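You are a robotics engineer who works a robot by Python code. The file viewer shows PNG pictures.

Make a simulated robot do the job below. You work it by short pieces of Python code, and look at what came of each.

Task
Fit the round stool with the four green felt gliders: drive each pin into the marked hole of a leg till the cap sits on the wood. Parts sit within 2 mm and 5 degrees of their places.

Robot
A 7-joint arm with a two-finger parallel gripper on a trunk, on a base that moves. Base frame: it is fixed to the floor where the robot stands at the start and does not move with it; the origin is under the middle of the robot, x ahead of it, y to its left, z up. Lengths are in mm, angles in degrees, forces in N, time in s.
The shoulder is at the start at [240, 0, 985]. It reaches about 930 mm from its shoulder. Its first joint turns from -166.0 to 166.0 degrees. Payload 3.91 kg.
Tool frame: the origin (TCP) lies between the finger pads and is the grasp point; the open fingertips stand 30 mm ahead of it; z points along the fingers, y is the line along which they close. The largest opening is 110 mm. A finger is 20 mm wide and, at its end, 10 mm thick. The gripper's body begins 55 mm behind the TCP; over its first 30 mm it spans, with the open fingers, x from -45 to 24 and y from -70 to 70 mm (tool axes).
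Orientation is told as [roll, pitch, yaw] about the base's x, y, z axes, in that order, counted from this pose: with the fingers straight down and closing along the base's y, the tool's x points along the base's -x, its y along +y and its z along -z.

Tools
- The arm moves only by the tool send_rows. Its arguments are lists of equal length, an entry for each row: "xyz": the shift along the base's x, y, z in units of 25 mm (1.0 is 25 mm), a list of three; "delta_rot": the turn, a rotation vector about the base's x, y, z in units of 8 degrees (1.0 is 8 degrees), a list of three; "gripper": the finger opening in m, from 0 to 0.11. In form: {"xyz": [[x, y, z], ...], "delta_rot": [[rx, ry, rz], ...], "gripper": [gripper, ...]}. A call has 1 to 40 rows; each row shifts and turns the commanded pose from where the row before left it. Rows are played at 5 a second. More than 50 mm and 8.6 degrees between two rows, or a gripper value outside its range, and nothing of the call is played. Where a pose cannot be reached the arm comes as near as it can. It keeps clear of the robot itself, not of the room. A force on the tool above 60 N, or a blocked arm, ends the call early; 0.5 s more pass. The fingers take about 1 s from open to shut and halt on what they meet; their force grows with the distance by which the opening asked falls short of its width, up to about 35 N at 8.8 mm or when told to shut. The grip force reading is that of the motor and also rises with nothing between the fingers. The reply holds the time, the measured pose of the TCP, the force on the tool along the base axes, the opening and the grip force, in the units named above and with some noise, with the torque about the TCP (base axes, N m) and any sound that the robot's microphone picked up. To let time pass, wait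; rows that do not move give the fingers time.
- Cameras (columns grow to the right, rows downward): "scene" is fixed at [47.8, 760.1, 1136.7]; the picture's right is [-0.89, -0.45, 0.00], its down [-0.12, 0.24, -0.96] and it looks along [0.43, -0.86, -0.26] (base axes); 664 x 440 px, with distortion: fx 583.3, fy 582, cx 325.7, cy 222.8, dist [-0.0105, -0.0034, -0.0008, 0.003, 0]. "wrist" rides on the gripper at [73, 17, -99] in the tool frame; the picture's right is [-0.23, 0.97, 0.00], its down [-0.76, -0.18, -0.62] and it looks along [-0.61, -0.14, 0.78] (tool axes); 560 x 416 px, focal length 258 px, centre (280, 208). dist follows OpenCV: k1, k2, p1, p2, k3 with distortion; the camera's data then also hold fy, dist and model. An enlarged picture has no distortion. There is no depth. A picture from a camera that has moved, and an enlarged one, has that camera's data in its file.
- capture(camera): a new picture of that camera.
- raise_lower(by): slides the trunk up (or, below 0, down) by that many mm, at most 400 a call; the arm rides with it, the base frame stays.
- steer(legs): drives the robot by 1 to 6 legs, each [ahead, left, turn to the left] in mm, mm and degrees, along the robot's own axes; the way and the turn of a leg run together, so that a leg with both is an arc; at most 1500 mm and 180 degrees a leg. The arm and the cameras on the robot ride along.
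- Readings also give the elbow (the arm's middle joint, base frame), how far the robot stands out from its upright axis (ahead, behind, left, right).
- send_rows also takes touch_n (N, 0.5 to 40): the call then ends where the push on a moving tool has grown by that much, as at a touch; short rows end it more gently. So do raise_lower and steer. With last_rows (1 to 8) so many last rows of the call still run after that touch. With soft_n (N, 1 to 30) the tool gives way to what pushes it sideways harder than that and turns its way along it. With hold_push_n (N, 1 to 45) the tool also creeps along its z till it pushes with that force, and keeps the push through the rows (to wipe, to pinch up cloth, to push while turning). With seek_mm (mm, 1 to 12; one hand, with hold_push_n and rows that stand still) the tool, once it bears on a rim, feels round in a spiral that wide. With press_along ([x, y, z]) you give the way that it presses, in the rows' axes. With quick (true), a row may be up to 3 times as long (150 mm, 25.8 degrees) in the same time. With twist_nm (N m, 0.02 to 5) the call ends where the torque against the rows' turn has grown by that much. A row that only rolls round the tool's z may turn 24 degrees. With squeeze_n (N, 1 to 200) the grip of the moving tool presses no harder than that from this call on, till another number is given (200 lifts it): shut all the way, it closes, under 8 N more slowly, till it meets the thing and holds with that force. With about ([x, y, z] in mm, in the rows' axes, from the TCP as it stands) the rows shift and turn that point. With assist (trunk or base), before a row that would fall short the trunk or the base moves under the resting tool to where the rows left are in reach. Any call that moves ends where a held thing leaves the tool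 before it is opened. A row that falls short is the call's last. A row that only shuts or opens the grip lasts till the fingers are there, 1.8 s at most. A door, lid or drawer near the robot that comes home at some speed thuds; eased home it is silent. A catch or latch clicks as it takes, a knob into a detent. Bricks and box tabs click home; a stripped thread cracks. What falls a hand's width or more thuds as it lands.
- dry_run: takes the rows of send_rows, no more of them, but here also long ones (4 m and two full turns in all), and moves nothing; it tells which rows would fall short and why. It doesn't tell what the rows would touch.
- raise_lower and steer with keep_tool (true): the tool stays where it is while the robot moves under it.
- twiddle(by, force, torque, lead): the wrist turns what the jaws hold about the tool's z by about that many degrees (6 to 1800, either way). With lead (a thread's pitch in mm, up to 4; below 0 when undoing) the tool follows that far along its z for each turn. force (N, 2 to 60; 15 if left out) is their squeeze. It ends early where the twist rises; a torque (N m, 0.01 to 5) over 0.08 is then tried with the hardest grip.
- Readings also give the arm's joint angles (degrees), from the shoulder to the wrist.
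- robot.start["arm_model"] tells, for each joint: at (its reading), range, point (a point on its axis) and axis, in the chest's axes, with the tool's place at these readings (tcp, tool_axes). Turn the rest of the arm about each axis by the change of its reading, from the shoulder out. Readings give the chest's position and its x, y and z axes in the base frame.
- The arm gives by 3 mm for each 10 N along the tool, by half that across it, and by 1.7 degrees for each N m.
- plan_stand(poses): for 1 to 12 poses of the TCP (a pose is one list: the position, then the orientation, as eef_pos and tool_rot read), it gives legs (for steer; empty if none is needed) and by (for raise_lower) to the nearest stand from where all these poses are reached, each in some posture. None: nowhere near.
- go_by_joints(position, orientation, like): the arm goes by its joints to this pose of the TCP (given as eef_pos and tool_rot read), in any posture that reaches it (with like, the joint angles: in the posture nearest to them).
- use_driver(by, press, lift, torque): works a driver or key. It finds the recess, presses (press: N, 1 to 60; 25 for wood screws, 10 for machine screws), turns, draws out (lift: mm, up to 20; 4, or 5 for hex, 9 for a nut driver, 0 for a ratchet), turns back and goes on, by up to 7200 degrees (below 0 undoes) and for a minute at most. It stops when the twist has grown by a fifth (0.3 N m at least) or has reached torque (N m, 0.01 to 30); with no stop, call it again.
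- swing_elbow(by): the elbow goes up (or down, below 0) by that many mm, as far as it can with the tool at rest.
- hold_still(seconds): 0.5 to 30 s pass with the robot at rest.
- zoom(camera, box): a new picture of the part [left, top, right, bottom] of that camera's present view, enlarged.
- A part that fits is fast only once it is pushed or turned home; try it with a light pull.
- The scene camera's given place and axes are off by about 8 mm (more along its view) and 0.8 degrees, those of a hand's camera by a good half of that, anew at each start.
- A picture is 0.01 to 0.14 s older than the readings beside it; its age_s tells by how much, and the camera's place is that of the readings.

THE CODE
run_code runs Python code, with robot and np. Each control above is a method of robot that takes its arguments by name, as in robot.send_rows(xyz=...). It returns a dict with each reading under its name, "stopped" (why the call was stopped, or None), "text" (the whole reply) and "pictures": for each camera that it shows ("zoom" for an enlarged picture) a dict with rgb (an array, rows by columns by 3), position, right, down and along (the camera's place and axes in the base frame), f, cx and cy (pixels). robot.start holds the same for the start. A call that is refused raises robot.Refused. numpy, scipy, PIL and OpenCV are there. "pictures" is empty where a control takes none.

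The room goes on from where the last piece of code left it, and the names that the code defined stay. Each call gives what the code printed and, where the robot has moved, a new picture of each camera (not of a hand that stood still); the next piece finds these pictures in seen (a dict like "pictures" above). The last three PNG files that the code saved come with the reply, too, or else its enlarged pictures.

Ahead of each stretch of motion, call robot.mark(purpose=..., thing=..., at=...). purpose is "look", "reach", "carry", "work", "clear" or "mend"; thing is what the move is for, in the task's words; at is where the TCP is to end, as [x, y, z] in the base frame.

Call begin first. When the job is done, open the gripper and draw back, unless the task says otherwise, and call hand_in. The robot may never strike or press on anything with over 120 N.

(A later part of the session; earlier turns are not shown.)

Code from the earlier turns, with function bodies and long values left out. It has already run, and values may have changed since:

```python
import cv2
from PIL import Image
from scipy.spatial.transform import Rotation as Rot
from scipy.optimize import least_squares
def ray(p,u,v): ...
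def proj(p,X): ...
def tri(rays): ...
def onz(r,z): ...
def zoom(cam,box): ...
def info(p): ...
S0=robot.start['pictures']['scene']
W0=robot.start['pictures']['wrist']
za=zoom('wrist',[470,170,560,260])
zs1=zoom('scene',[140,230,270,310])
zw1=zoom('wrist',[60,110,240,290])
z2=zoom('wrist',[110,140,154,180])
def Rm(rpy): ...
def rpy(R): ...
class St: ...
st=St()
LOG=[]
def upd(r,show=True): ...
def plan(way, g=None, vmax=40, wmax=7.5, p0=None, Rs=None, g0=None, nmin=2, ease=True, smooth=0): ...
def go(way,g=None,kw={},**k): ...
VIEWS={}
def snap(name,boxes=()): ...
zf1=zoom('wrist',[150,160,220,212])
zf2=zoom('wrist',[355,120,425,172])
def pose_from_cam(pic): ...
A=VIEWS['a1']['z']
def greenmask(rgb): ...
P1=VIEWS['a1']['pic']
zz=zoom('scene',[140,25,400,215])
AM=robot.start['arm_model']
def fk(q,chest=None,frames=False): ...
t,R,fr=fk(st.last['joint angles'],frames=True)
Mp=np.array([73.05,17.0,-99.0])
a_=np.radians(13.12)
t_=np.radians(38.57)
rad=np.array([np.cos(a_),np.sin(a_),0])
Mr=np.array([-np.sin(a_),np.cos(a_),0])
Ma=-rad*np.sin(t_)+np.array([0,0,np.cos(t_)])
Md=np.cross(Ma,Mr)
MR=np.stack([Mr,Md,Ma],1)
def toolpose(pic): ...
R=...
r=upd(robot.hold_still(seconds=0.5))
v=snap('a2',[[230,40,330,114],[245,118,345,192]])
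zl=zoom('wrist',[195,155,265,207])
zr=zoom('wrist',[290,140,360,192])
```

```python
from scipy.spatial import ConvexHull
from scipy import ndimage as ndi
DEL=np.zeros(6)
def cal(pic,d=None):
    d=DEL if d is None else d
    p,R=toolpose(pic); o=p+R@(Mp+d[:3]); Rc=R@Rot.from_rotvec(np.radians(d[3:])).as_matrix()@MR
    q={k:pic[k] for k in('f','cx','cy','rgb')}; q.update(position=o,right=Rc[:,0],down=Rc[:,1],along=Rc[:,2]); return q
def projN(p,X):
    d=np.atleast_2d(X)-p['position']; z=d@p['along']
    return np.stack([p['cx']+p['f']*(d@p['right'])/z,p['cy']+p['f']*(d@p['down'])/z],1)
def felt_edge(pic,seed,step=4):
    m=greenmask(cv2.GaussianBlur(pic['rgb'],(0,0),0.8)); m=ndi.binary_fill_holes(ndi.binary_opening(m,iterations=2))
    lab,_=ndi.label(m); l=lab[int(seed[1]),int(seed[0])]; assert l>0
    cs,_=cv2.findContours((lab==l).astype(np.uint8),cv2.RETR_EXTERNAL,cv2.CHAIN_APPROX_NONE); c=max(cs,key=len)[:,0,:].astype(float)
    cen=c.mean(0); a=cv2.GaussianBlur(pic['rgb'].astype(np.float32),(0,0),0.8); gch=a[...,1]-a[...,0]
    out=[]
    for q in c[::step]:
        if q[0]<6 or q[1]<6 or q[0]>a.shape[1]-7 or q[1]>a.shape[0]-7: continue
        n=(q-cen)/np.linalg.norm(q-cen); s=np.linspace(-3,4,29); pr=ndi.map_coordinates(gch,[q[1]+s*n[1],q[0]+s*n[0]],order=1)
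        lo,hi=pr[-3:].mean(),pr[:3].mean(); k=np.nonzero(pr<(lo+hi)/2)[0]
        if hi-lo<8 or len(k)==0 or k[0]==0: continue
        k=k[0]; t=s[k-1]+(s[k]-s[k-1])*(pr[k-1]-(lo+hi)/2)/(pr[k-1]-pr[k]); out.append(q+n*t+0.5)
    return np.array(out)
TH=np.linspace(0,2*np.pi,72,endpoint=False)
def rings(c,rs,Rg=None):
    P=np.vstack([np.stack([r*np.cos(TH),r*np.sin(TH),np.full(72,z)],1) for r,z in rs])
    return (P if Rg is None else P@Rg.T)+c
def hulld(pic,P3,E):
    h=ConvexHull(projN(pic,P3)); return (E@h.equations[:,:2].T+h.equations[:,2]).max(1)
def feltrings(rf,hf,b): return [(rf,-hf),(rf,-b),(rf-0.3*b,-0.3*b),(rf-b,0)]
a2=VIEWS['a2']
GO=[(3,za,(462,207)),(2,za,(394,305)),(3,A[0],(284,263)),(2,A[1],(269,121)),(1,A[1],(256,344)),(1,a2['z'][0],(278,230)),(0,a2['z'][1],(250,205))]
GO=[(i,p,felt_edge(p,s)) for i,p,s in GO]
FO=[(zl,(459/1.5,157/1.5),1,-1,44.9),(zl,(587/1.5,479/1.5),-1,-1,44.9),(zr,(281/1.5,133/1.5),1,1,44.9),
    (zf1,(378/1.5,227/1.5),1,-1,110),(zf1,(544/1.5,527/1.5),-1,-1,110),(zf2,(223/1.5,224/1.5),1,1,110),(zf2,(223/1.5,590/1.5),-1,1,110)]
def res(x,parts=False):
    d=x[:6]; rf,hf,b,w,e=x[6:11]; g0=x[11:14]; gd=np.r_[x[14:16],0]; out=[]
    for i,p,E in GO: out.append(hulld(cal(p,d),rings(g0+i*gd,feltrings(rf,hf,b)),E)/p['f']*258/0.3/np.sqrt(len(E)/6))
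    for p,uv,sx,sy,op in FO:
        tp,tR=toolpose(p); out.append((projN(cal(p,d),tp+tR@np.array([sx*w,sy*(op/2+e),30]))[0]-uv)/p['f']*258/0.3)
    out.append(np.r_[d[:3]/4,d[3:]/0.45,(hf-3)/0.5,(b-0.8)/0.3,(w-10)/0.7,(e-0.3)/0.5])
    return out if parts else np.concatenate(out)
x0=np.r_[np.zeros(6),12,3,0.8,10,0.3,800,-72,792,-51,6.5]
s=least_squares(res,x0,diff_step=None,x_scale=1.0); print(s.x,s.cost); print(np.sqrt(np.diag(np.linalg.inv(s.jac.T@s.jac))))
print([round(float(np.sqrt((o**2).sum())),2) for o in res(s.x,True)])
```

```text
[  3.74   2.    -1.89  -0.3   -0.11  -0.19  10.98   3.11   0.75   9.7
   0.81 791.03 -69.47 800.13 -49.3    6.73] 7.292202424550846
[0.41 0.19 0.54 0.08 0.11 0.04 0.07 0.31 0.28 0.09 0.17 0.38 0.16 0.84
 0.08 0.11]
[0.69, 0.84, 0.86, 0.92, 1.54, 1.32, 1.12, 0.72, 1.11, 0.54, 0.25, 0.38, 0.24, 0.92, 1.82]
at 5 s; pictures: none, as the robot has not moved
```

```python
DEL=s.x[:6].copy(); RF,HF,BF=s.x[6:9]; G0=s.x[11:14].copy(); GD=np.r_[s.x[14:16],0]
st.cp=np.array([781.97,-76.87,866.91]); st.cR=Rm([0.2,0.1,-3.4])
def apply_rows(rows):
    for d,w in zip(rows['xyz'],rows['delta_rot']):
        st.cp=st.cp+np.array(d)*25; st.cR=Rot.from_rotvec(np.radians(np.array(w)*8)).as_matrix()@st.cR
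def meas():
    pic=robot.capture(camera='wrist')['pictures']['wrist']; st.p,st.R=toolpose(pic); st.pic=pic; return st.p,st.R
def resync():
    meas(); st.cp=st.p.copy(); st.cR=st.R.copy()
def send(rows,**kw):
    r=robot.send_rows(**rows,**kw); st.g=rows['gripper'][-1]; upd(r); apply_rows(rows); meas()
    if r['stopped'] or any(k in kw for k in('hold_push_n','soft_n')): st.cp=st.p.copy(); st.cR=st.R.copy()
    print('  cam-pose',st.p,rpy(st.R),'cmd',st.cp,rpy(st.cR)); return r
def still(rows,n,g=None):
    for i in range(n):
        rows['xyz'].append([0,0,0]);rows['delta_rot'].append([0,0,0]);rows['gripper'].append(rows['gripper'][-1] if g is None else g)
    return rows
def go(way,g=None,kw={},settle=0,**k):
    return send(still(plan(way,g,p0=st.cp,Rs=st.cR,**k),settle),**kw)
def snap(name,boxes=()):
    meas(); VIEWS[name]=dict(p=st.p.copy(),R=st.R.copy(),pic=st.pic,z=[zoom('wrist',b) for b in boxes]); return VIEWS[name]
def zat(X,w=90,cam='wrist'):
    if cam=='wrist': u,v=projN(cal(st.pic),X)[0]; W,H=560,416
    else: u,v=proj(S0,X); W,H=664,440
    h=w*H/W; l=min(max(u-w/2,0),W-w); t=min(max(v-h/2,0),H-h); return zoom(cam,[l,t,l+w,t+h])
robot.mark(purpose='reach',thing='green felt glider',at=[791,-69.5,820])
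r=go([((791,-69.9,842),Rm([0.1,0,-3.4])),((791,-69.9,819.5),None)],g=0.04,vmax=14,smooth=10,settle=1)
zg=zat(G0,110); zg2=zat(G0+GD,110); zsc=zoom('scene',[150,225,230,285])
E=felt_edge(zg,projN(cal(zg),G0)[0]); GO.append((0,zg,E))
s=least_squares(res,s.x); print(s.x,s.cost); print([round(float(np.sqrt((o**2).sum())),2) for o in res(s.x,True)])
```

```text
t 6.8 p [791.8, -69.4, 819.2] rot [0.1, 0.0, -3.1] F [0.1, -0.9, -0.6] T [-0.01, -0.01, 0.02] open 40.0 gf 0.1 stop None 
  q [-38.1, 94.6, 88.7, 90.3, 85.4, 91.4, 130.8] elbow [543.4, 196.3, 1015.6]
  cam-pose [790.3  -69.21 819.28] [ 0.16  0.05 -3.23] cmd [791.  -69.9 819.5] [ 0.1  0.  -3.4]
[  2.63   1.95  -2.43  -0.37   0.33  -0.09  11.12   2.88   0.65   9.65
   0.78 791.61 -69.77 797.2  -49.43   7.14] 28.298642923195057
[1.32, 1.34, 1.13, 2.22, 3.75, 2.55, 2.5, 3.5, 0.79, 0.88, 0.51, 0.51, 0.96, 0.95, 0.5, 1.95]
at 7 s; pictures: scene, wrist, 038_zoom.png, 039_zoom.png, 040_zoom.png
```

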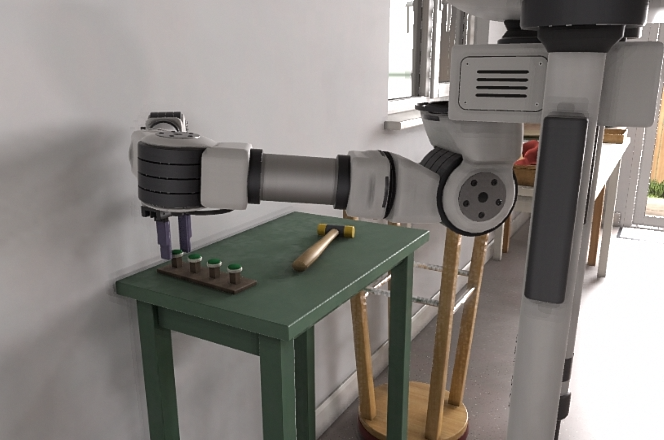

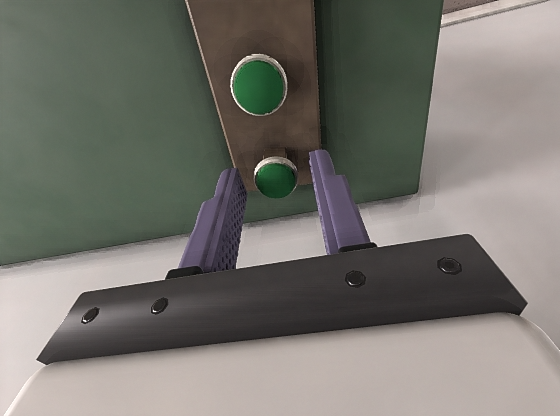

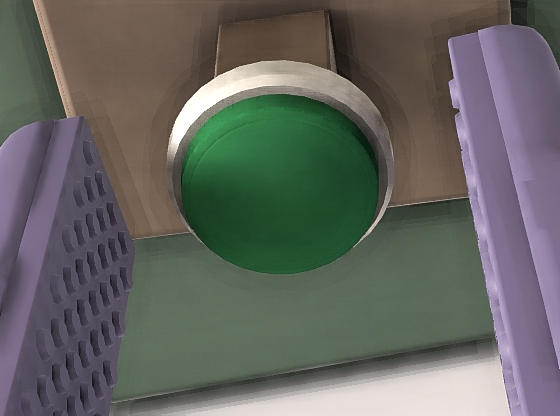

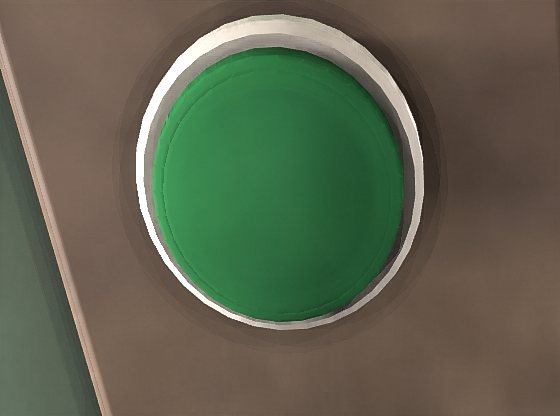

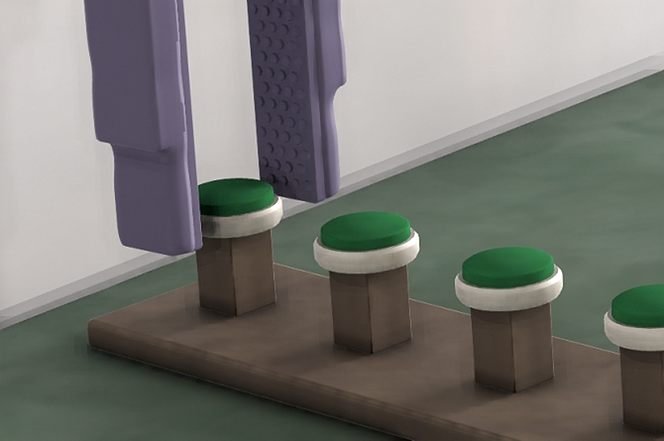

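```python
r=send(dict(xyz=[[0.01,-0.01,-2/25],[0,0,0]],delta_rot=[[0,0,0]]*2,gripper=[0.04,0.0]))
zg_c=zat(st.p+[0,0,-21],110); zsc=zoom('scene',[150,225,230,285])
```

```text
t 7.7 p [791.0, -68.4, 818.7] rot [0.2, 0.0, -3.2] F [-0.7, -0.7, 0.4] T [0.01, 0.0, 0.03] open 24.6 gf 35.1 stop None 
  q [-38.1, 94.5, 88.8, 90.4, 85.5, 91.3, 130.7] elbow [547.0, 192.0, 1015.6]
  cam-pose [791.03 -70.11 818.73] [ 0.01  0.05 -3.11] cmd [791.25 -70.15 817.5 ] [ 0.1  0.  -3.4]
at 8 s; pictures: scene, wrist, 044_zoom.png, 045_zoom.png
```

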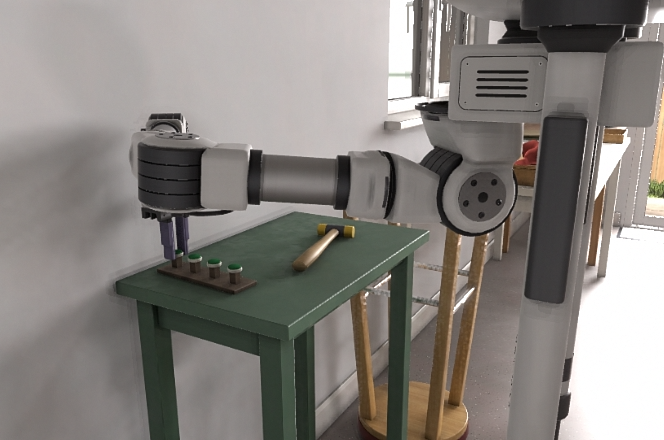

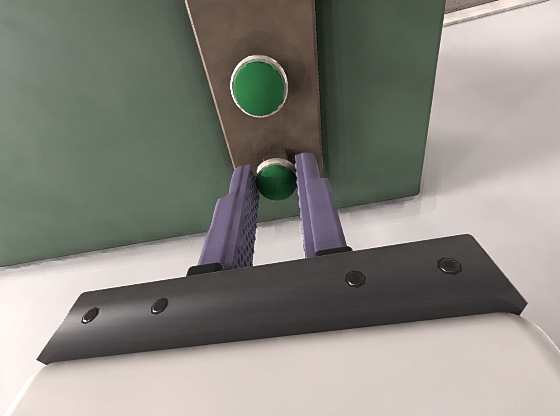

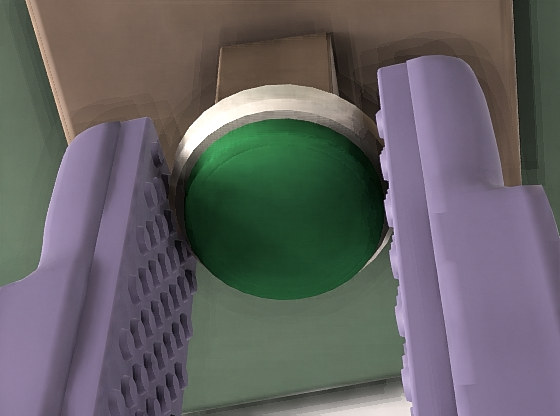

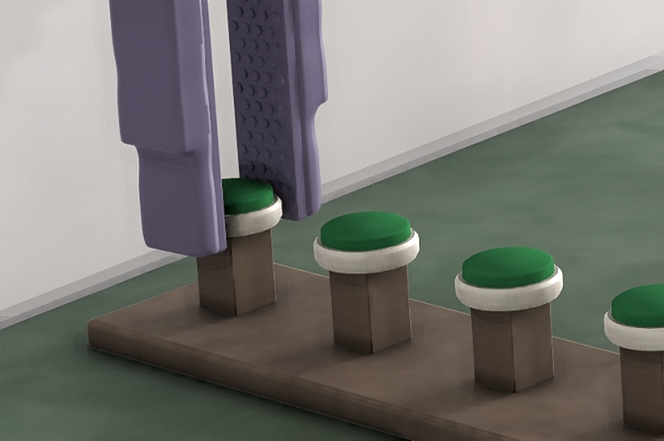

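```python
robot.mark(purpose='carry',thing='green felt glider',at=[420,-700,800])
r=go([(st.cp+[0,0,28],None),(st.cp+[-12,-6,48],None)],vmax=14,smooth=8)
zg_l=zat(st.p+[0,0,-21],110); zsc=zoom('scene',[155,215,205,265])
```

```text
t 9.2 p [779.1, -76.7, 866.2] rot [0.2, 0.0, -3.1] F [0.0, -0.7, -0.1] T [0.01, 0.02, -0.02] open 24.6 gf 35.2 stop None 
  q [-38.4, 98.1, 85.2, 91.9, 81.8, 94.5, 128.9] elbow [539.5, 195.3, 1035.4]
  cam-pose [778.26 -76.79 864.51] [ 0.14  0.04 -3.11] cmd [779.25 -76.15 865.5 ] [ 0.1  0.  -3.4]
at 9 s; pictures: scene, wrist, 049_zoom.png, 050_zoom.png
```

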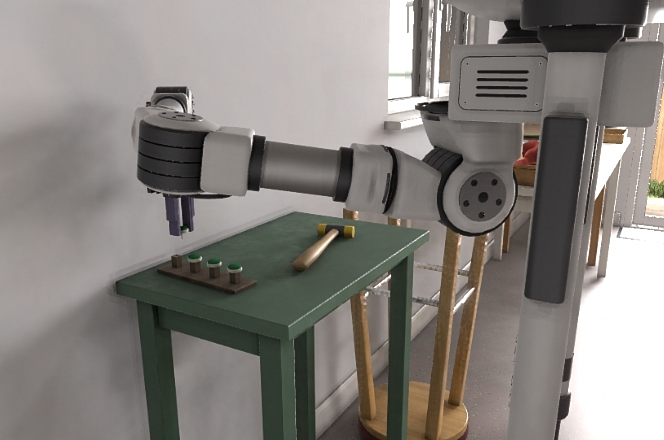

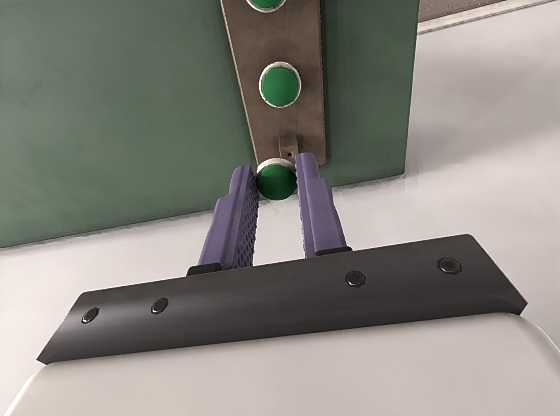

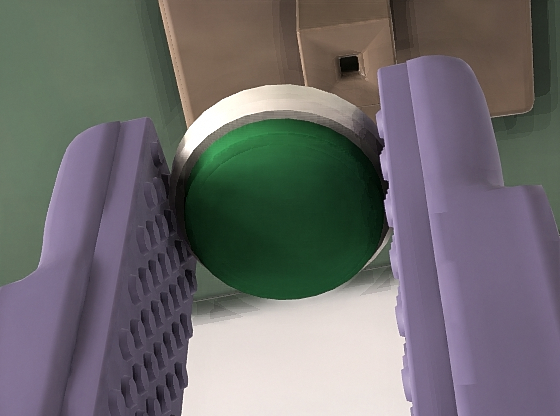

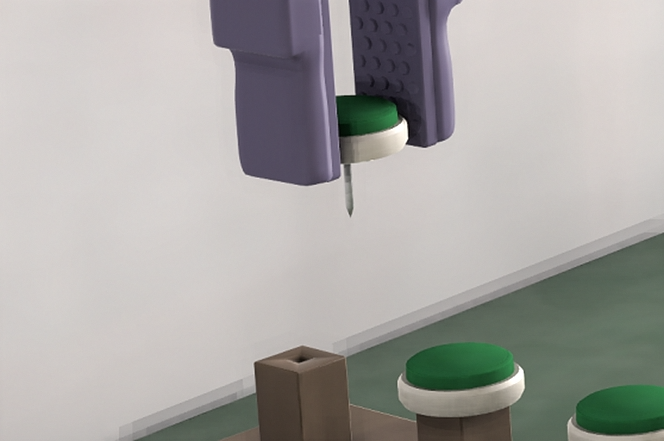

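```python
def dry(way,off=(0,0,0),p0=None,Rs=None):
    P=st.cp if p0 is None else p0; R=st.cR if Rs is None else Rs; xyz=[];rot=[]
    for p,Rn in way:
        p=np.array(p,float)+off; Rn=R if Rn is None else Rn
        xyz.append(((p-P)/25).tolist()); rot.append((np.degrees(Rot.from_matrix(Rn@R.T).as_rotvec())/8).tolist()); P,R=p,Rn
    try:
        d=robot.dry_run(xyz=xyz,delta_rot=rot,gripper=[st.g]*len(xyz)); return d['text']
    except robot.Refused as e: return 'REFUSED '+str(e)
off=np.array([0,490,0])
for nm,p,yaw in (('B',(705,-708,800),-25),('C',(688,-1005,800),-45),('D',(400,-990,800),-60),('A',(415,-690,800),-45)):
    print(nm,dry([(np.array(p)+[0,0,80],Rm([0,0,yaw])),(p,None),(np.array(p)+[0,0,80],None),((742,-63,880),Rm([0,0,20])),((742,-63,817),None)],off))
```

```text
B every row is in reach
C every row is in reach
D every row is in reach
A would fall short: row 2, 4 (row 2: joint 4 at its end (1 is at the shoulder); short by 40.0 mm and 0.0 degrees; another posture of the arm reaches the last pose; with assist the robot looks for a place from which the rows are in reach)
at 9 s; pictures: scene, wrist
```

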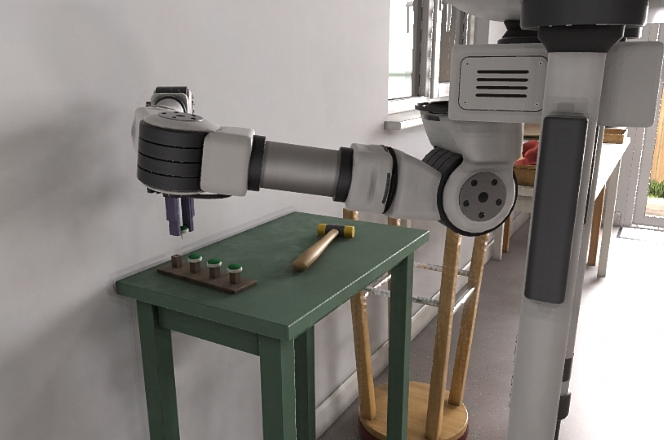

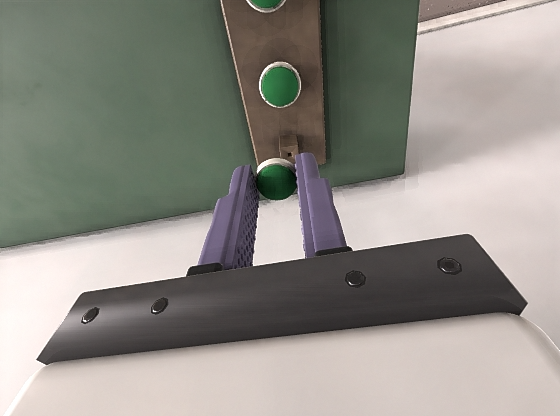

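```python
for q4 in (2,20,40,60,90,120,135,147):
    t,R,fr=fk([0,90,90,q4,0,0,0],frames=True); print(q4,np.linalg.norm(fr[5][0]-fr[1][0]))
for b in ((0,-430),(10,-420),(0,-400),(-20,-450)):
    off=np.array([-b[0],-b[1],0]); print(b)
    for nm,p,yaw in (('C',(688,-1005,790),-45),('A',(415,-690,790),-45)):
        print(nm,np.hypot(p[0]-240-b[0],p[1]-b[1]).round(),dry([(np.array(p)+[0,0,80],Rm([0,0,yaw])),(p,None),(np.array(p)+[0,0,80],None)],off))
```

```text
2 721.0985507503592
20 721.292202639391
40 700.691640826238
60 658.8009181415364
90 558.9978472586305
120 421.0999971902237
135 340.71732185789887
147 272.144180502677
(0, -430)
C 729.0 would fall short: row 1, 2, 3 (row 1: the arm is stretched; short by 16.0 mm and 1.0 degrees; no clear posture reaches the last pose from here; it does with the base 0.0 mm ahead and -100.0 to the left; it does with the tool turned by [-21.0, -21.0, 0.0] degrees about the base axes; with assist the robot looks for a place from which the rows are in reach)
A 313.0 every row is in reach
(10, -420)
C 731.0 would fall short: row 1, 2, 3 (row 1: the arm is stretched; short by 19.0 mm and 2.0 degrees; no clear posture reaches the last pose from here; it does with the base 0.0 mm ahead and -100.0 to the left; it does with the tool turned by [-21.0, -21.0, 0.0] degrees about the base axes; with assist the robot looks for a place from which the rows are in reach)
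A 316.0 every row is in reach
(0, -400)
C 753.0 would fall short: row 1, 2, 3 (row 1: the arm is stretched; short by 52.0 mm and 4.0 degrees; no clear posture reaches the last pose from here; it does with the base 71.0 mm ahead and -71.0 to the left; it does with the tool turned by [-21.0, -21.0, 0.0] degrees about the base axes; with assist the robot looks for a place from which the rows are in reach)
A 339.0 every row is in reach
(-20, -450)
C 726.0 would fall short: row 1, 2, 3 (row 1: the arm is stretched; short by 11.0 mm and 1.0 degrees; no clear posture reaches the last pose from here; it does with the base 100.0 mm ahead and 0.0 to the left; it does with the tool turned by [0.0, -30.0, 0.0] degrees about the base axes; with assist the robot looks for a place from which the rows are in reach)
A 309.0 every row is in reach
at 9 s; pictures: scene, wrist
```

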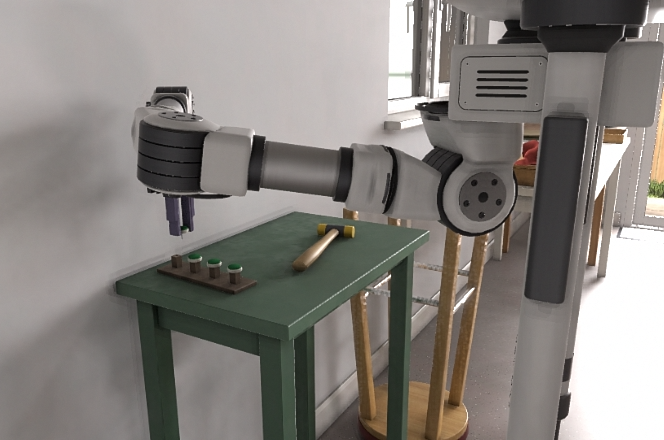

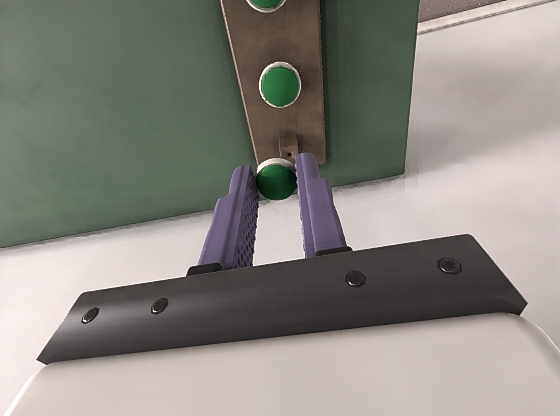

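```python
zh=zat(G0+[0,0,-8],80); VIEWS['l1']=dict(cp=st.cp.copy(),cR=st.cR.copy(),z=[zg_l,zh,zat(G0+GD,100)])
robot.mark(purpose='carry',thing='green felt glider',at=[705,-708,800])
r=go([((735,-130,905),Rm([0.0,0,-8])),((610,-385,925),Rm([0,0,-25]))],smooth=25)
r=upd(robot.steer(legs=[[0,-300,0]])); print(r['text']); meas(); print(st.p,rpy(st.R))
```

```text
t 12.0 p [609.9, -385.3, 926.1] rot [0.1, 0.0, -24.6] F [0.6, -0.1, 0.8] T [0.0, -0.01, -0.01] open 24.6 gf 35.3 stop None 
  q [-1.1, 105.0, 83.0, 91.3, 74.8, 96.5, 112.7] elbow [585.7, -27.8, 1082.4]
  cam-pose [ 608.96 -386.19  926.28] [  0.12  -0.01 -24.7 ] cmd [ 610. -385.  925.] [  0.   0. -25.]
t 15.0 p [608.8, -681.8, 925.7] rot [0.0, 0.0, -24.6] F [-1.0, 0.0, 0.1] T [0.0, -0.01, 0.0] open 24.6 gf 34.9 stop None 
  q [-1.2, 105.0, 82.9, 91.4, 74.8, 96.5, 112.7] elbow [585.6, -325.8, 1080.8]
time: 15.0
eef_pos: [608.8, -681.8, 925.7]
tool_rot: [0.0, 0.0, -24.6]
contact_force: [-1.0, 0.0, 0.1]
torque: [0.0, -0.01, 0.0]
opening: 24.6
gripper_force: 34.9
joint angles: [-1.2, 105.0, 82.9, 91.4, 74.8, 96.5, 112.7]
elbow: [585.6, -325.8, 1080.8]
trunk travel left (down, up): [-500.0, 183.0]
robot x, y, heading: [-1.2, -294.6, 0.1]
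stands out: [674.0, 340.0, 340.0, 446.0]
chest position: [139.0, -296.4, 985.4]
chest axes: [[1.0, 0.0, 0.0], [0.0, 1.0, -0.0002], [0.0, 0.0002, 1.0]]
[ 609.02 -681.03  925.67] [  0.05   0.01 -24.66]
at 15 s; pictures: scene, wrist, 066_zoom.png, 067_zoom.png
```

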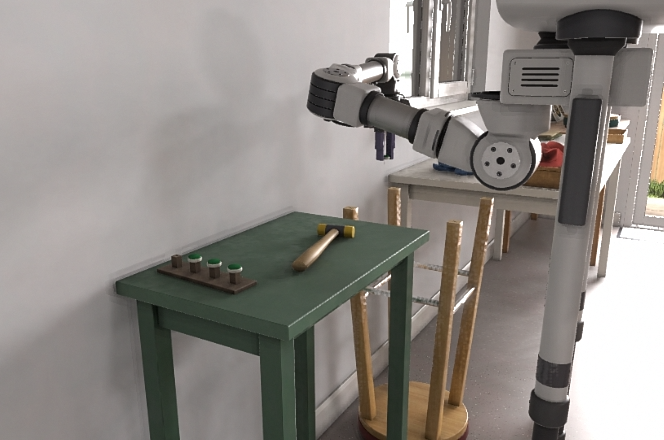

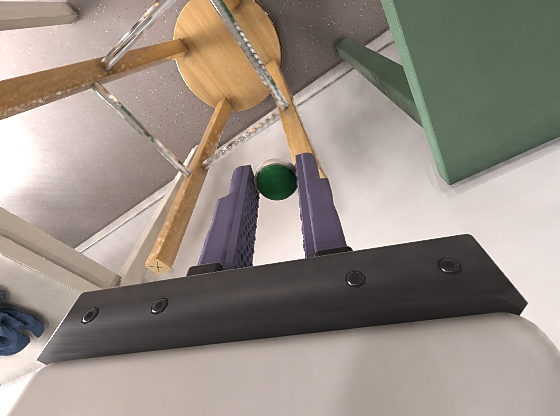

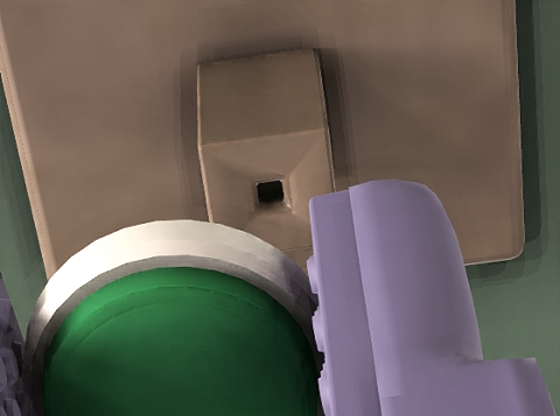

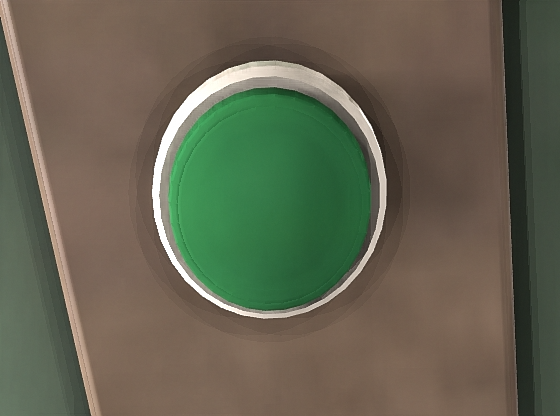

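```python
st.cp=st.cp+[-0.3,-295.7,0]
v=snap('s1',[[135,245,195,290],[410,160,480,212]])
sA=zoom('scene',[430,208,478,240]); sB=zoom('scene',[327,195,375,227]); sC=zoom('scene',[371,175,419,207]); sD=zoom('scene',[463,185,511,217])
def grid(pics,name,cols=2,scale=1):
    ims=[p['rgb'] if isinstance(p,dict) else p for p in pics]; H=max(i.shape[0] for i in ims); W=max(i.shape[1] for i in ims)
    rows=(len(ims)+cols-1)//cols; G=np.zeros((rows*H,cols*W,3),np.uint8)
    for k,i in enumerate(ims): G[(k//cols)*H:(k//cols)*H+i.shape[0],(k%cols)*W:(k%cols)*W+i.shape[1]]=i
    im=Image.fromarray(G)
    if scale!=1: im=im.resize((int(G.shape[1]*scale),int(G.shape[0]*scale)),Image.LANCZOS)
    im.save(name)
grid([sA,sB,sC,sD],'legs.png'); grid(v['z'],'w.png')
sF=zoom('scene',[362,140,410,172]); grid([sF],'sf.png',1)
```

```text
at 15 s; pictures: legs.png, w.png, sf.png
```

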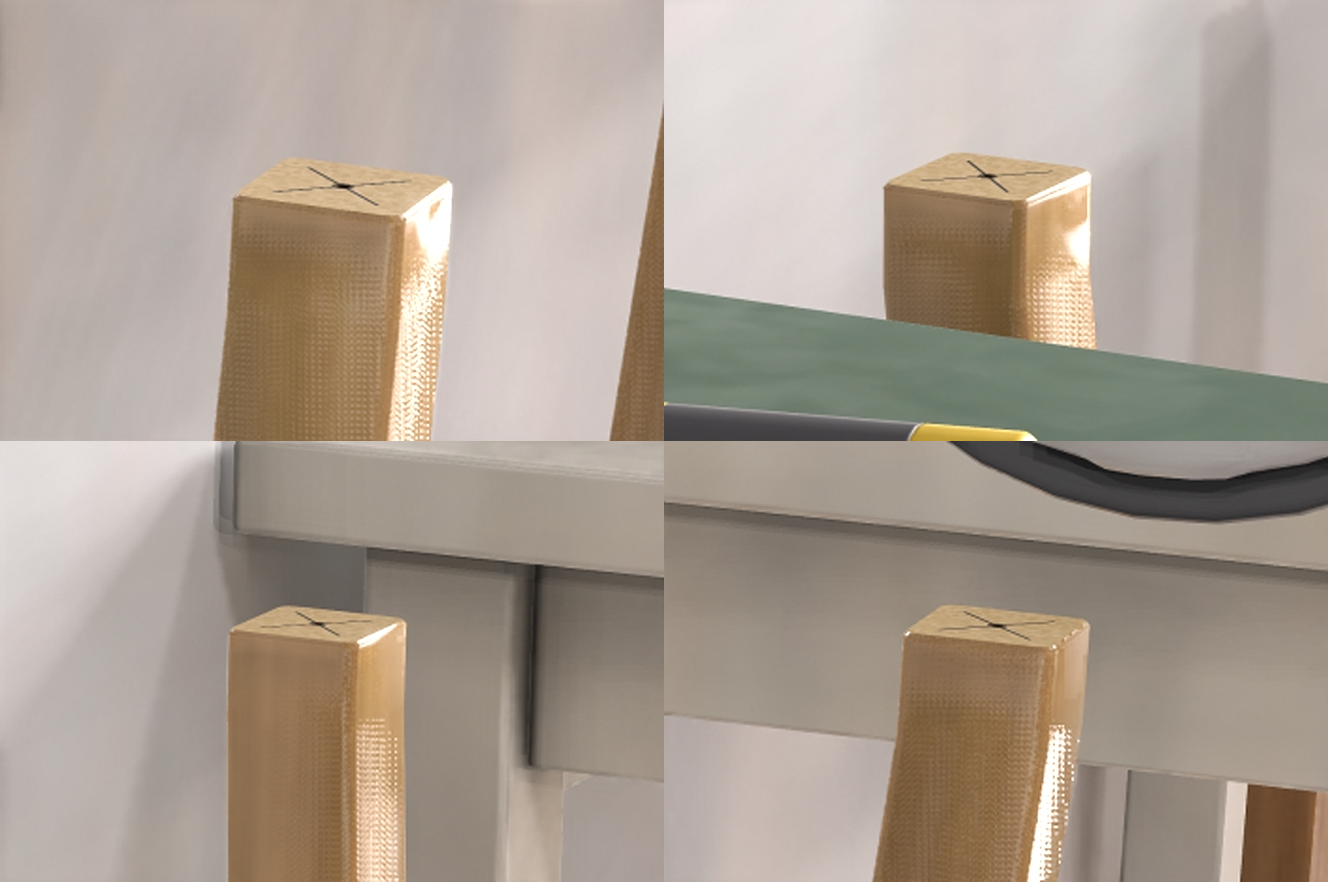

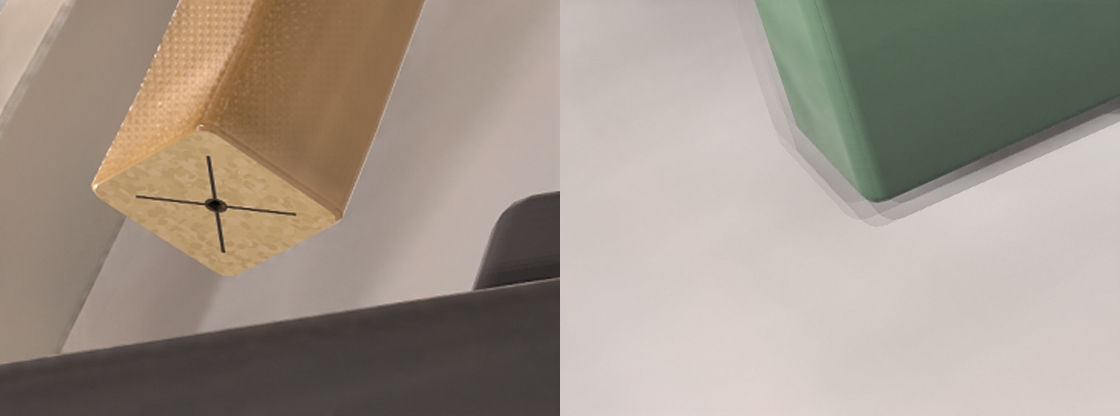

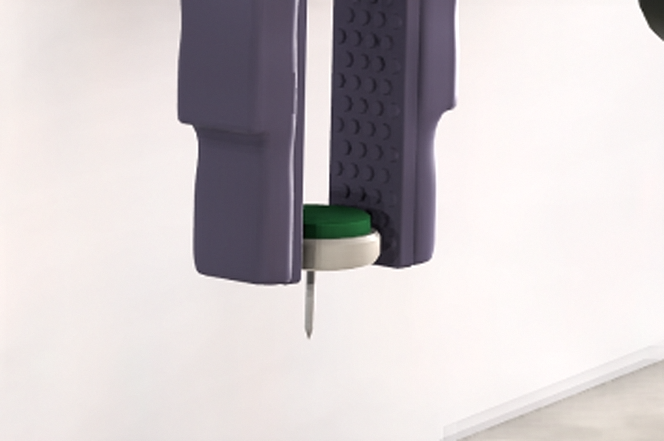

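```python
def camw(pic,tp,tR,d):
    o=tp+tR@(Mp+d[:3]); Rc=tR@Rot.from_rotvec(np.radians(d[3:])).as_matrix()@MR
    return dict(f=pic['f'],cx=pic['cx'],cy=pic['cy'],position=o,right=Rc[:,0],down=Rc[:,1],along=Rc[:,2],rgb=pic['rgb'])
_o,_R=pose_from_cam(S0); _U,_,_V=np.linalg.svd(_R); SR=_U@_V; SO=_o
def cams(pic,d):
    Rc=Rot.from_rotvec(np.radians(d[3:])).as_matrix()@SR
    return dict(f=pic['f'],cx=pic['cx'],cy=pic['cy'],position=SO+d[:3],right=Rc[:,0],down=Rc[:,1],along=Rc[:,2],rgb=pic['rgb'])
class BA:
    def __init__(s): s.par={}; s.pri={}; s.obs=[]; s.pose={}
    def var(s,n,v,sig=None,mean=None):
        s.par[n]=np.array(v,float)
        if sig is not None: s.pri[n]=(np.array(v if mean is None else mean,float),np.array(sig,float))
    def view(s,n,p,R,sp=0.45,sr=0.08): s.pose[n]=(np.array(p,float),R); s.var('v_'+n,np.zeros(6),[sp]*3+[sr]*3)
    def tp(s,P,n):
        p,R=s.pose[n]; d=P['v_'+n]; return p+d[:3],Rot.from_rotvec(np.radians(d[3:])).as_matrix()@R
    def cam(s,P,n,pic): return cams(pic,P['ds']) if n=='scene' else camw(pic,*s.tp(P,n),P['dw'])
    def point(s,name,n,pic,uv,fn,sig=0.15):
        f0=583 if n=='scene' else 258
        s.obs.append((name,lambda P:(projN(s.cam(P,n,pic),fn(P))[0]-np.array(uv))/pic['f']*f0/sig))
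    def felt(s,name,n,pic,E,fn,sig=0.15,Rf=None):
        f0=583 if n=='scene' else 258
        s.obs.append((name,lambda P:hulld(s.cam(P,n,pic),rings(fn(P),feltrings(*P['felt']),None if Rf is None else Rf(P)),E)/pic['f']*f0/sig/np.sqrt(len(E)/8)))
    def raw(s,name,fn): s.obs.append((name,fn))
    def solve(s,free=None,verbose=True):
        ks=[k for k in s.par if free is None or k in free]; sz=[s.par[k].size for k in ks]; ix=np.r_[0,np.cumsum(sz)]
        def un(x):
            P=dict(s.par); P.update({k:x[ix[i]:ix[i+1]] for i,k in enumerate(ks)}); return P
        def f(x):
            P=un(x); return np.concatenate([o(P) for _,o in s.obs]+[(P[k]-m)/sg for k,(m,sg) in s.pri.items()])
        r=least_squares(f,np.concatenate([s.par[k] for k in ks]),loss='soft_l1',f_scale=2.0,max_nfev=15); s.par=un(r.x)
        sd=np.sqrt(np.abs(np.diag(np.linalg.pinv(r.jac.T@r.jac))))
        if verbose:
            for i,k in enumerate(ks):
                if not k.startswith('v_') or verbose>1: print(k,s.par[k],'+-',sd[ix[i]:ix[i+1]])
            print('cost',round(r.cost,1),{n:round(float(np.linalg.norm(o(s.par))),1) for n,o in s.obs})
ba=BA(); ba.var('dw',DEL,[4]*3+[.45]*3,np.zeros(6)); ba.var('ds',np.zeros(6),[10]*3+[.8]*3)
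ba.var('felt',[11,3,.7],[.3,.3,.3]); ba.var('fing',[9.7,.7],[.7,.5]); ba.var('g0',[791.3,-69.6,797.5]); ba.var('gd',[-49.5,7])
ba.var('stool',[555,-850,150,-3,750]); ba.var('h1',[0,0,20.5]); ba.var('pin',[23.5],[2])
def avgpose(pic,rd):
    p,R=toolpose(pic); return (p+np.array(rd['eef_pos']))/2, Rot.from_matrix([R,Rm(rd['tool_rot'])]).mean().as_matrix()
def logat(t): return [l for l in LOG if abs(l['time']-t)<0.01][-1]
for n,pic,rd in (('start',W0,robot.start),('a1',P1,logat(3.0)),('a2',a2['pic'],logat(5.4)),('g',zg,logat(6.8)),('c',zg_c,logat(7.7)),('l1',zg_l,logat(9.2)),('s1',VIEWS['s1']['pic'],logat(15.0))):
    ba.view(n,*avgpose(pic,rd))
GP=lambda i:(lambda P:P['g0']+i*np.r_[P['gd'],0])
for (i,p,E),n in zip(GO,['start','start','a1','a1','a1','a2','a2','g']): ba.felt(f'{n}g{i}',n,p,E,GP(i))
ba.felt('gg1','g',zg2,felt_edge(zg2,(280,190)),GP(1)); zl1=VIEWS['l1']['z'][2]; ba.felt('l1g1','l1',zl1,felt_edge(zl1,(270,200)),GP(1))
for i,sd in enumerate([(184,123),(279,147),(378,172),(483,198)]): ba.felt(f'sg{i}','scene',zs1,felt_edge(zs1,sd,2),GP(i))
def TP(n,fn): return lambda P:(lambda t:t[0]+t[1]@fn(P))(ba.tp(P,n))
for k,(p,uv,sx,sy,op) in enumerate(FO):
    n='a2' if op<100 else 'start'
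    ba.point(f'f{k}',n,p,uv,TP(n,lambda P,sx=sx,sy=sy,op=op:np.array([sx*P['fing'][0],sy*(op/2+P['fing'][1]),30])),0.25)
Eh=felt_edge(zg_l,(285,210)); ba.felt('held1','l1',zg_l,Eh,TP('l1',lambda P:P['h1']))
ba.felt('cg0','c',zg_c,felt_edge(zg_c,(285,210)),GP(0))
ba.point('pin_l1','scene',zsc,(350,218),TP('l1',lambda P:P['h1']+[0,0,P['pin'][0]]),0.2)
ba.point('pin_s1','scene',sF,(309.5,339.5),TP('s1',lambda P:P['h1']+[0,0,P['pin'][0]]),0.2)
SG=dict(A=(-1,1),B=(1,1),C=(1,-1),D=(-1,-1))
def holeP(P,k):
    x,y,a,th,z=P['stool']; c,s_=np.cos(np.radians(th)),np.sin(np.radians(th)); u,w=np.array(SG[k])*a; return np.array([x+c*u-s_*w,y+s_*u+c*w,z])
HP=lambda k:(lambda P:holeP(P,k))
for k,p,uv in (('A',sA,(344.5,186.5)),('B',sB,(325.5,176)),('C',sC,(318.5,183)),('D',sD,(332.5,185))): ba.point('s'+k,'scene',p,uv,HP(k),0.1)
ba.point('wA','start',z2,(274.5,218.5),HP('A'),0.1); ba.point('wB','start',zw1,(388.5,376.5),HP('B'),0.4); ba.point('wC','s1',VIEWS['s1']['z'][0],(216.5,205.5),HP('C'),0.1)
ba.solve(verbose=2)
for k in 'ABCD': print(k,holeP(ba.par,k))
```

```text
dw [ 3.89  2.29 -2.09 -0.3   0.02 -0.03] +- [0.43 0.29 0.5  0.11 0.14 0.08]
ds [ 0.02 -0.37  0.18 -0.22 -0.74  0.16] +- [3.04 3.78 3.13 0.22 0.1  0.14]
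felt [11.08  3.1   0.57] +- [0.04 0.14 0.21]
fing [9.87 0.89] +- [0.14 0.16]
g0 [791.88 -69.68 797.22] +- [0.46 0.25 0.7 ]
gd [-49.79   6.92] +- [0.12 0.09]
stool [ 554.92 -849.91  150.01   -3.31  750.09] +- [1.74 3.2  1.11 0.37 3.25]
h1 [-0.7  -0.   20.16] +- [0.44 0.14 0.71]
pin [23.5] +- [0.8]
v_start [-0.24 -0.02  0.11 -0.04  0.24  0.09] +- [0.45 0.44 0.44 0.08 0.13 0.08]
v_a1 [-0.09  0.04 -0.06  0.01  0.15  0.02] +- [0.35 0.31 0.36 0.07 0.1  0.06]
v_a2 [ 0.36  0.08 -0.01  0.04 -0.15 -0.03] +- [0.26 0.24 0.28 0.08 0.12 0.07]
v_g [ 0.14  0.1   0.22  0.01 -0.04  0.02] +- [0.26 0.25 0.29 0.08 0.08 0.06]
v_c [-0.49 -0.17 -0.26 -0.03  0.08 -0.  ] +- [0.3  0.25 0.34 0.08 0.09 0.08]
v_l1 [-0.06  0.44 -0.11  0.2   0.01 -0.07] +- [0.25 0.27 0.35 0.15 0.08 0.09]
v_s1 [-0.11 -0.11  0.13 -0.48  0.06 -0.28] +- [0.45 0.45 0.45 0.34 0.09 0.22]
cost 513.5 {'startg3': 2.6, 'startg2': 2.2, 'a1g3': 1.1, 'a1g2': 0.9, 'a1g1': 0.9, 'a2g1': 2.0, 'a2g0': 1.6, 'gg0': 4.7, 'gg1': 1.8, 'l1g1': 1.6, 'sg0': 11.1, 'sg1': 5.5, 'sg2': 3.9, 'sg3': 9.8, 'f0': 2.1, 'f1': 2.6, 'f2': 2.2, 'f3': 2.7, 'f4': 4.6, 'f5': 0.9, 'f6': 4.0, 'held1': 7.8, 'cg0': 7.9, 'pin_l1': 6.7, 'pin_s1': 16.7, 'sA': 18.8, 'sB': 12.5, 'sC': 20.4, 'sD': 24.2, 'wA': 30.3, 'wB': 5.4, 'wC': 2.2}
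A [ 413.83 -691.5   750.09]
B [ 713.34 -708.82  750.09]
C [  696.02 -1008.33   750.09]
D [ 396.51 -991.01  750.09]
at 15 s; pictures: none, as the robot has not moved
```

```python
def _solve(s,free=None,verbose=True,it=8):
    ks=[k for k in s.par if free is None or k in free]; sz=[s.par[k].size for k in ks]; ix=np.r_[0,np.cumsum(sz)]
    def un(x):
        P=dict(s.par); P.update({k:x[ix[i]:ix[i+1]] for i,k in enumerate(ks)}); return P
    def f(x):
        P=un(x); return np.concatenate([o(P) for _,o in s.obs]+[(P[k]-m)/sg for k,(m,sg) in s.pri.items()])
    x=np.concatenate([s.par[k] for k in ks])
    for i in range(it):
        r0=f(x); J=np.stack([(f(x+1e-3*e)-r0)/1e-3 for e in np.eye(len(x))],1)
        w=np.ones(len(r0)) if i<2 else 1/(1+(r0/2.5)**2)**0.25
        dx=np.linalg.lstsq(J*w[:,None],-r0*w,rcond=None)[0]; x=x+dx
        if np.abs(dx).max()<0.02 and i>=2: break
    s.par=un(x); sd=np.sqrt(np.abs(np.diag(np.linalg.pinv(J.T@J))))
    if verbose:
        for i,k in enumerate(ks):
            if not k.startswith('v_') or verbose>1: print(k,s.par[k],'+-',sd[ix[i]:ix[i+1]])
        print('cost',round(float((f(x)**2).sum()/2),1),{n:round(float(np.linalg.norm(o(s.par))),1) for n,o in s.obs})
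BA.solve=_solve
import time; t0=time.time(); ba.solve(verbose=2); print(time.time()-t0)
for k in 'ABCD': print(k,holeP(ba.par,k))
```

```text
dw [ 3.53  2.45 -2.24 -0.15  0.02 -0.14] +- [0.34 0.23 0.45 0.08 0.09 0.06]
ds [ 20.5  -22.77   3.85   0.17  -0.25   0.07] +- [1.91 1.08 1.16 0.05 0.04 0.07]
felt [11.03  2.98  0.5 ] +- [0.03 0.13 0.2 ]
fing [9.7  0.89] +- [0.07 0.15]
g0 [791.72 -69.88 798.33] +- [0.41 0.24 0.64]
gd [-49.54   6.78] +- [0.1  0.06]
stool [ 559.01 -849.47  149.89   -3.56  747.12] +- [0.74 1.2  0.22 0.07 1.02]
h1 [-1.33 -0.1  20.39] +- [0.38 0.12 0.64]
pin [24.08] +- [0.55]
v_start [-0.19 -0.    0.25 -0.04 -0.02  0.07] +- [0.38 0.42 0.39 0.07 0.07 0.05]
v_a1 [ 0.33  0.18 -0.33  0.    0.01 -0.03] +- [0.31 0.29 0.33 0.07 0.07 0.06]
v_a2 [ 0.55 -0.02 -0.16 -0.   -0.02 -0.01] +- [0.23 0.22 0.27 0.08 0.08 0.06]
v_g [-0.   -0.16  0.64 -0.01 -0.01  0.05] +- [0.23 0.23 0.27 0.08 0.08 0.06]
v_c [-0.55 -0.5  -0.11 -0.02  0.02  0.  ] +- [0.27 0.24 0.32 0.08 0.08 0.08]
v_l1 [-0.03  0.55 -0.23  0.    0.02 -0.  ] +- [0.23 0.23 0.33 0.08 0.08 0.08]
v_s1 [-0.12 -0.02  0.01  0.01  0.    0.01] +- [0.4  0.43 0.39 0.07 0.08 0.07]
cost 91.3 {'startg3': 1.2, 'startg2': 1.0, 'a1g3': 1.0, 'a1g2': 0.7, 'a1g1': 0.8, 'a2g1': 1.4, 'a2g0': 1.1, 'gg0': 4.5, 'gg1': 1.8, 'l1g1': 1.2, 'sg0': 1.4, 'sg1': 1.1, 'sg2': 0.9, 'sg3': 1.0, 'f0': 0.5, 'f1': 1.5, 'f2': 0.6, 'f3': 0.3, 'f4': 0.1, 'f5': 0.1, 'f6': 1.4, 'held1': 6.7, 'cg0': 7.9, 'pin_l1': 1.0, 'pin_s1': 0.5, 'sA': 0.6, 'sB': 1.0, 'sC': 0.3, 'sD': 0.7, 'wA': 0.3, 'wB': 2.3, 'wC': 0.1}
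8.45264720916748
A [ 418.72 -690.56  747.12]
B [ 717.93 -709.19  747.12]
C [  699.29 -1008.39   747.12]
D [ 400.09 -989.76  747.12]
at 15 s; pictures: none, as the robot has not moved
```

```python
def overlay(pic,cam,c,E=None,rs=None,Rg=None,sc=2):
    im=cv2.resize(pic['rgb'],None,fx=sc,fy=sc,interpolation=cv2.INTER_CUBIC)
    im=(255*(im/255.)**0.7).astype(np.uint8)
    pts=projN(cam,rings(c,rs or feltrings(*ba.par['felt']),Rg)); h=ConvexHull(pts)
    cv2.polylines(im,[np.round((pts[h.vertices]*sc-0.5)*16).astype(np.int32)],True,(255,0,255),1,cv2.LINE_AA,4)
    if E is not None:
        for q in E: cv2.circle(im,(int(q[0]*sc),int(q[1]*sc)),1,(255,0,0),-1)
    return im
P=ba.par
grid([overlay(zg_l,ba.cam(P,'l1',zg_l),TP('l1',lambda P:P['h1'])(P),Eh)[100:700,250:850],overlay(zg,ba.cam(P,'g',zg),P['g0'],GO[-1][2])[100:700,250:850]],'o.png')
```

```text
at 15 s; pictures: o.png
```

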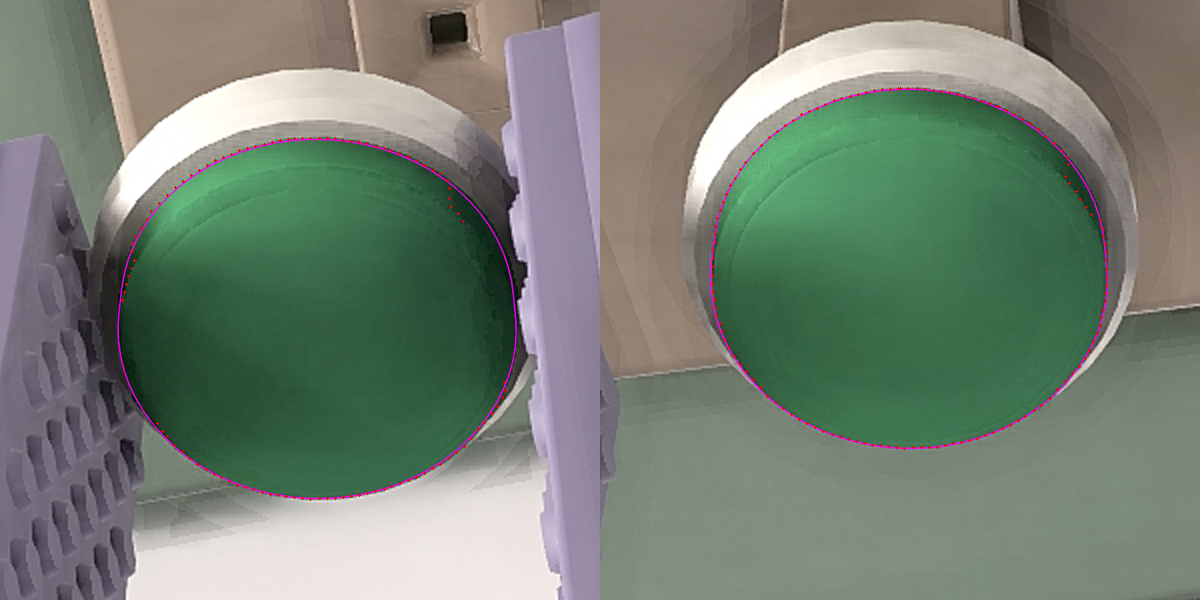

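```python
def felt_edge2(pic,cam,c,Rg=None,rng=7):
    pts=projN(cam,rings(c,feltrings(*ba.par['felt']),Rg)); h=ConvexHull(pts); V=pts[h.vertices]; V=np.vstack([V,V[:1]])
    sl=np.r_[0,np.cumsum(np.linalg.norm(np.diff(V,axis=0),axis=1))]; t=np.linspace(0,sl[-1],120,endpoint=False)
    Q=np.stack([np.interp(t,sl,V[:,j]) for j in (0,1)],1); T=np.roll(Q,-1,0)-np.roll(Q,1,0); N=np.stack([T[:,1],-T[:,0]],1); N/=np.linalg.norm(N,axis=1)[:,None]
    if ((Q-Q.mean(0))*N).sum()<0: N=-N
    a=cv2.GaussianBlur(pic['rgb'].astype(np.float32),(0,0),0.7); gr=a[...,1]-a[...,0]; ch=gr/(a[...,1]+a[...,0]+4); out=[]
    s=np.arange(-rng,rng+.01,.25)
    for q,n in zip(Q,N):
        xs=q[0]-.5+s*n[0]; ys=q[1]-.5+s*n[1]
        if xs.min()<1 or ys.min()<1 or xs.max()>a.shape[1]-2 or ys.max()>a.shape[0]-2: continue
        c_=ndi.map_coordinates(ch,[ys,xs],order=1); g_=ndi.map_coordinates(gr,[ys,xs],order=1)
        if c_[:4].mean()<0.33 or c_[-4:].mean()>0.25: continue
        k=np.nonzero(c_<0.3)[0][0]; i0=max(k-10,0); i1=min(k+10,len(s)-1); hi,lo=g_[i0],g_[i1]
        if hi-lo<10: continue
        kk=i0+np.nonzero(g_[i0:i1+1]<(hi+lo)/2)[0][0]; tt=s[kk-1]+.25*(g_[kk-1]-(hi+lo)/2)/(g_[kk-1]-g_[kk]); out.append(q+n*tt)
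    return np.array(out)
def drop(name): ba.obs=[o for o in ba.obs if o[0]!=name]
for nm,n,pic,fn in (('held1','l1',zg_l,TP('l1',lambda P:P['h1'])),('cg0','c',zg_c,GP(0)),('gg0','g',zg,GP(0))):
    drop(nm); E=felt_edge2(pic,ba.cam(ba.par,n,pic),fn(ba.par)); print(len(E)); ba.felt(nm,n,pic,E,fn)
ba.solve(); DEL=ba.par['dw'].copy()
tip=ba.par['h1']+[0,0,ba.par['pin'][0]]
OFFR=Rot.from_euler('xyz',[0.07,0.02,0.33],degrees=True).as_matrix()
Rt=Rm([0,0,-25]); tgt=holeP(ba.par,'B')+[0,0,25]-Rt@tip; print(tgt)
r=go([(tgt+[-12,3,30],Rm([-0.07,0,-25.3])),(tgt,None)],vmax=30,smooth=15,settle=2)
def zs_at(X,w=48):
    u,v=projN(cams(S0,ba.par['ds']),X)[0]; h=w*440/664; return zoom('scene',[u-w/2,v-h/2,u+w/2,v+h/2])
def newview(n,sp=0.4,sr=0.07):
    meas(); ba.view(n,*avgpose(st.pic,st.last),sp,sr)
newview('B1'); wB1=zat(holeP(ba.par,'B')+[0,0,8],90); sB1=zs_at(holeP(ba.par,'B')+[0,0,20]); wh=zat(st.p+[0,0,-21],90)
grid([wB1,sB1],'o.png',2,1.3)
```

```text
118
118
120
dw [ 3.55  2.39 -2.25 -0.18  0.02 -0.14] +- [0.34 0.23 0.45 0.08 0.09 0.06]
ds [ 20.6  -22.89   4.07   0.18  -0.25   0.07] +- [1.94 1.08 1.15 0.05 0.04 0.07]
felt [11.06  2.99  0.67] +- [0.03 0.13 0.2 ]
fing [9.7  0.89] +- [0.07 0.15]
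g0 [791.62 -69.81 798.54] +- [0.41 0.24 0.64]
gd [-49.52   6.75] +- [0.1  0.07]
stool [ 558.9  -849.16  149.85   -3.56  747.28] +- [0.75 1.2  0.22 0.07 1.02]
h1 [-0.99  0.04 19.82] +- [0.38 0.12 0.63]
pin [24.5] +- [0.54]
cost 30.2 {'startg3': 1.1, 'startg2': 0.9, 'a1g3': 1.1, 'a1g2': 0.8, 'a1g1': 0.8, 'a2g1': 1.2, 'a2g0': 1.0, 'gg1': 1.7, 'l1g1': 1.2, 'sg0': 1.3, 'sg1': 1.1, 'sg2': 0.9, 'sg3': 0.9, 'f0': 0.5, 'f1': 1.4, 'f2': 0.6, 'f3': 0.2, 'f4': 0.2, 'f5': 0.2, 'f6': 1.3, 'pin_l1': 1.3, 'pin_s1': 0.3, 'sA': 0.6, 'sB': 1.0, 'sC': 0.3, 'sD': 0.7, 'wA': 0.3, 'wB': 2.4, 'wC': 0.0, 'held1': 1.6, 'cg0': 1.5, 'gg0': 1.3}
[ 716.85 -708.54  816.59]
t 17.1 p [717.4, -709.3, 816.8] rot [0.0, 0.0, -24.6] F [0.7, -0.2, 0.0] T [-0.01, -0.03, 0.0] open 24.6 gf 35.2 stop None 
  q [6.0, 95.7, 92.2, 69.5, 84.0, 89.9, 129.2] elbow [592.4, -369.3, 1017.8]
  cam-pose [ 715.64 -708.09  816.65] [  0.04   0.03 -24.71] cmd [ 716.85 -708.54  816.59] [ -0.07   0.   -25.3 ]
at 17 s; pictures: scene, wrist, o.png
```

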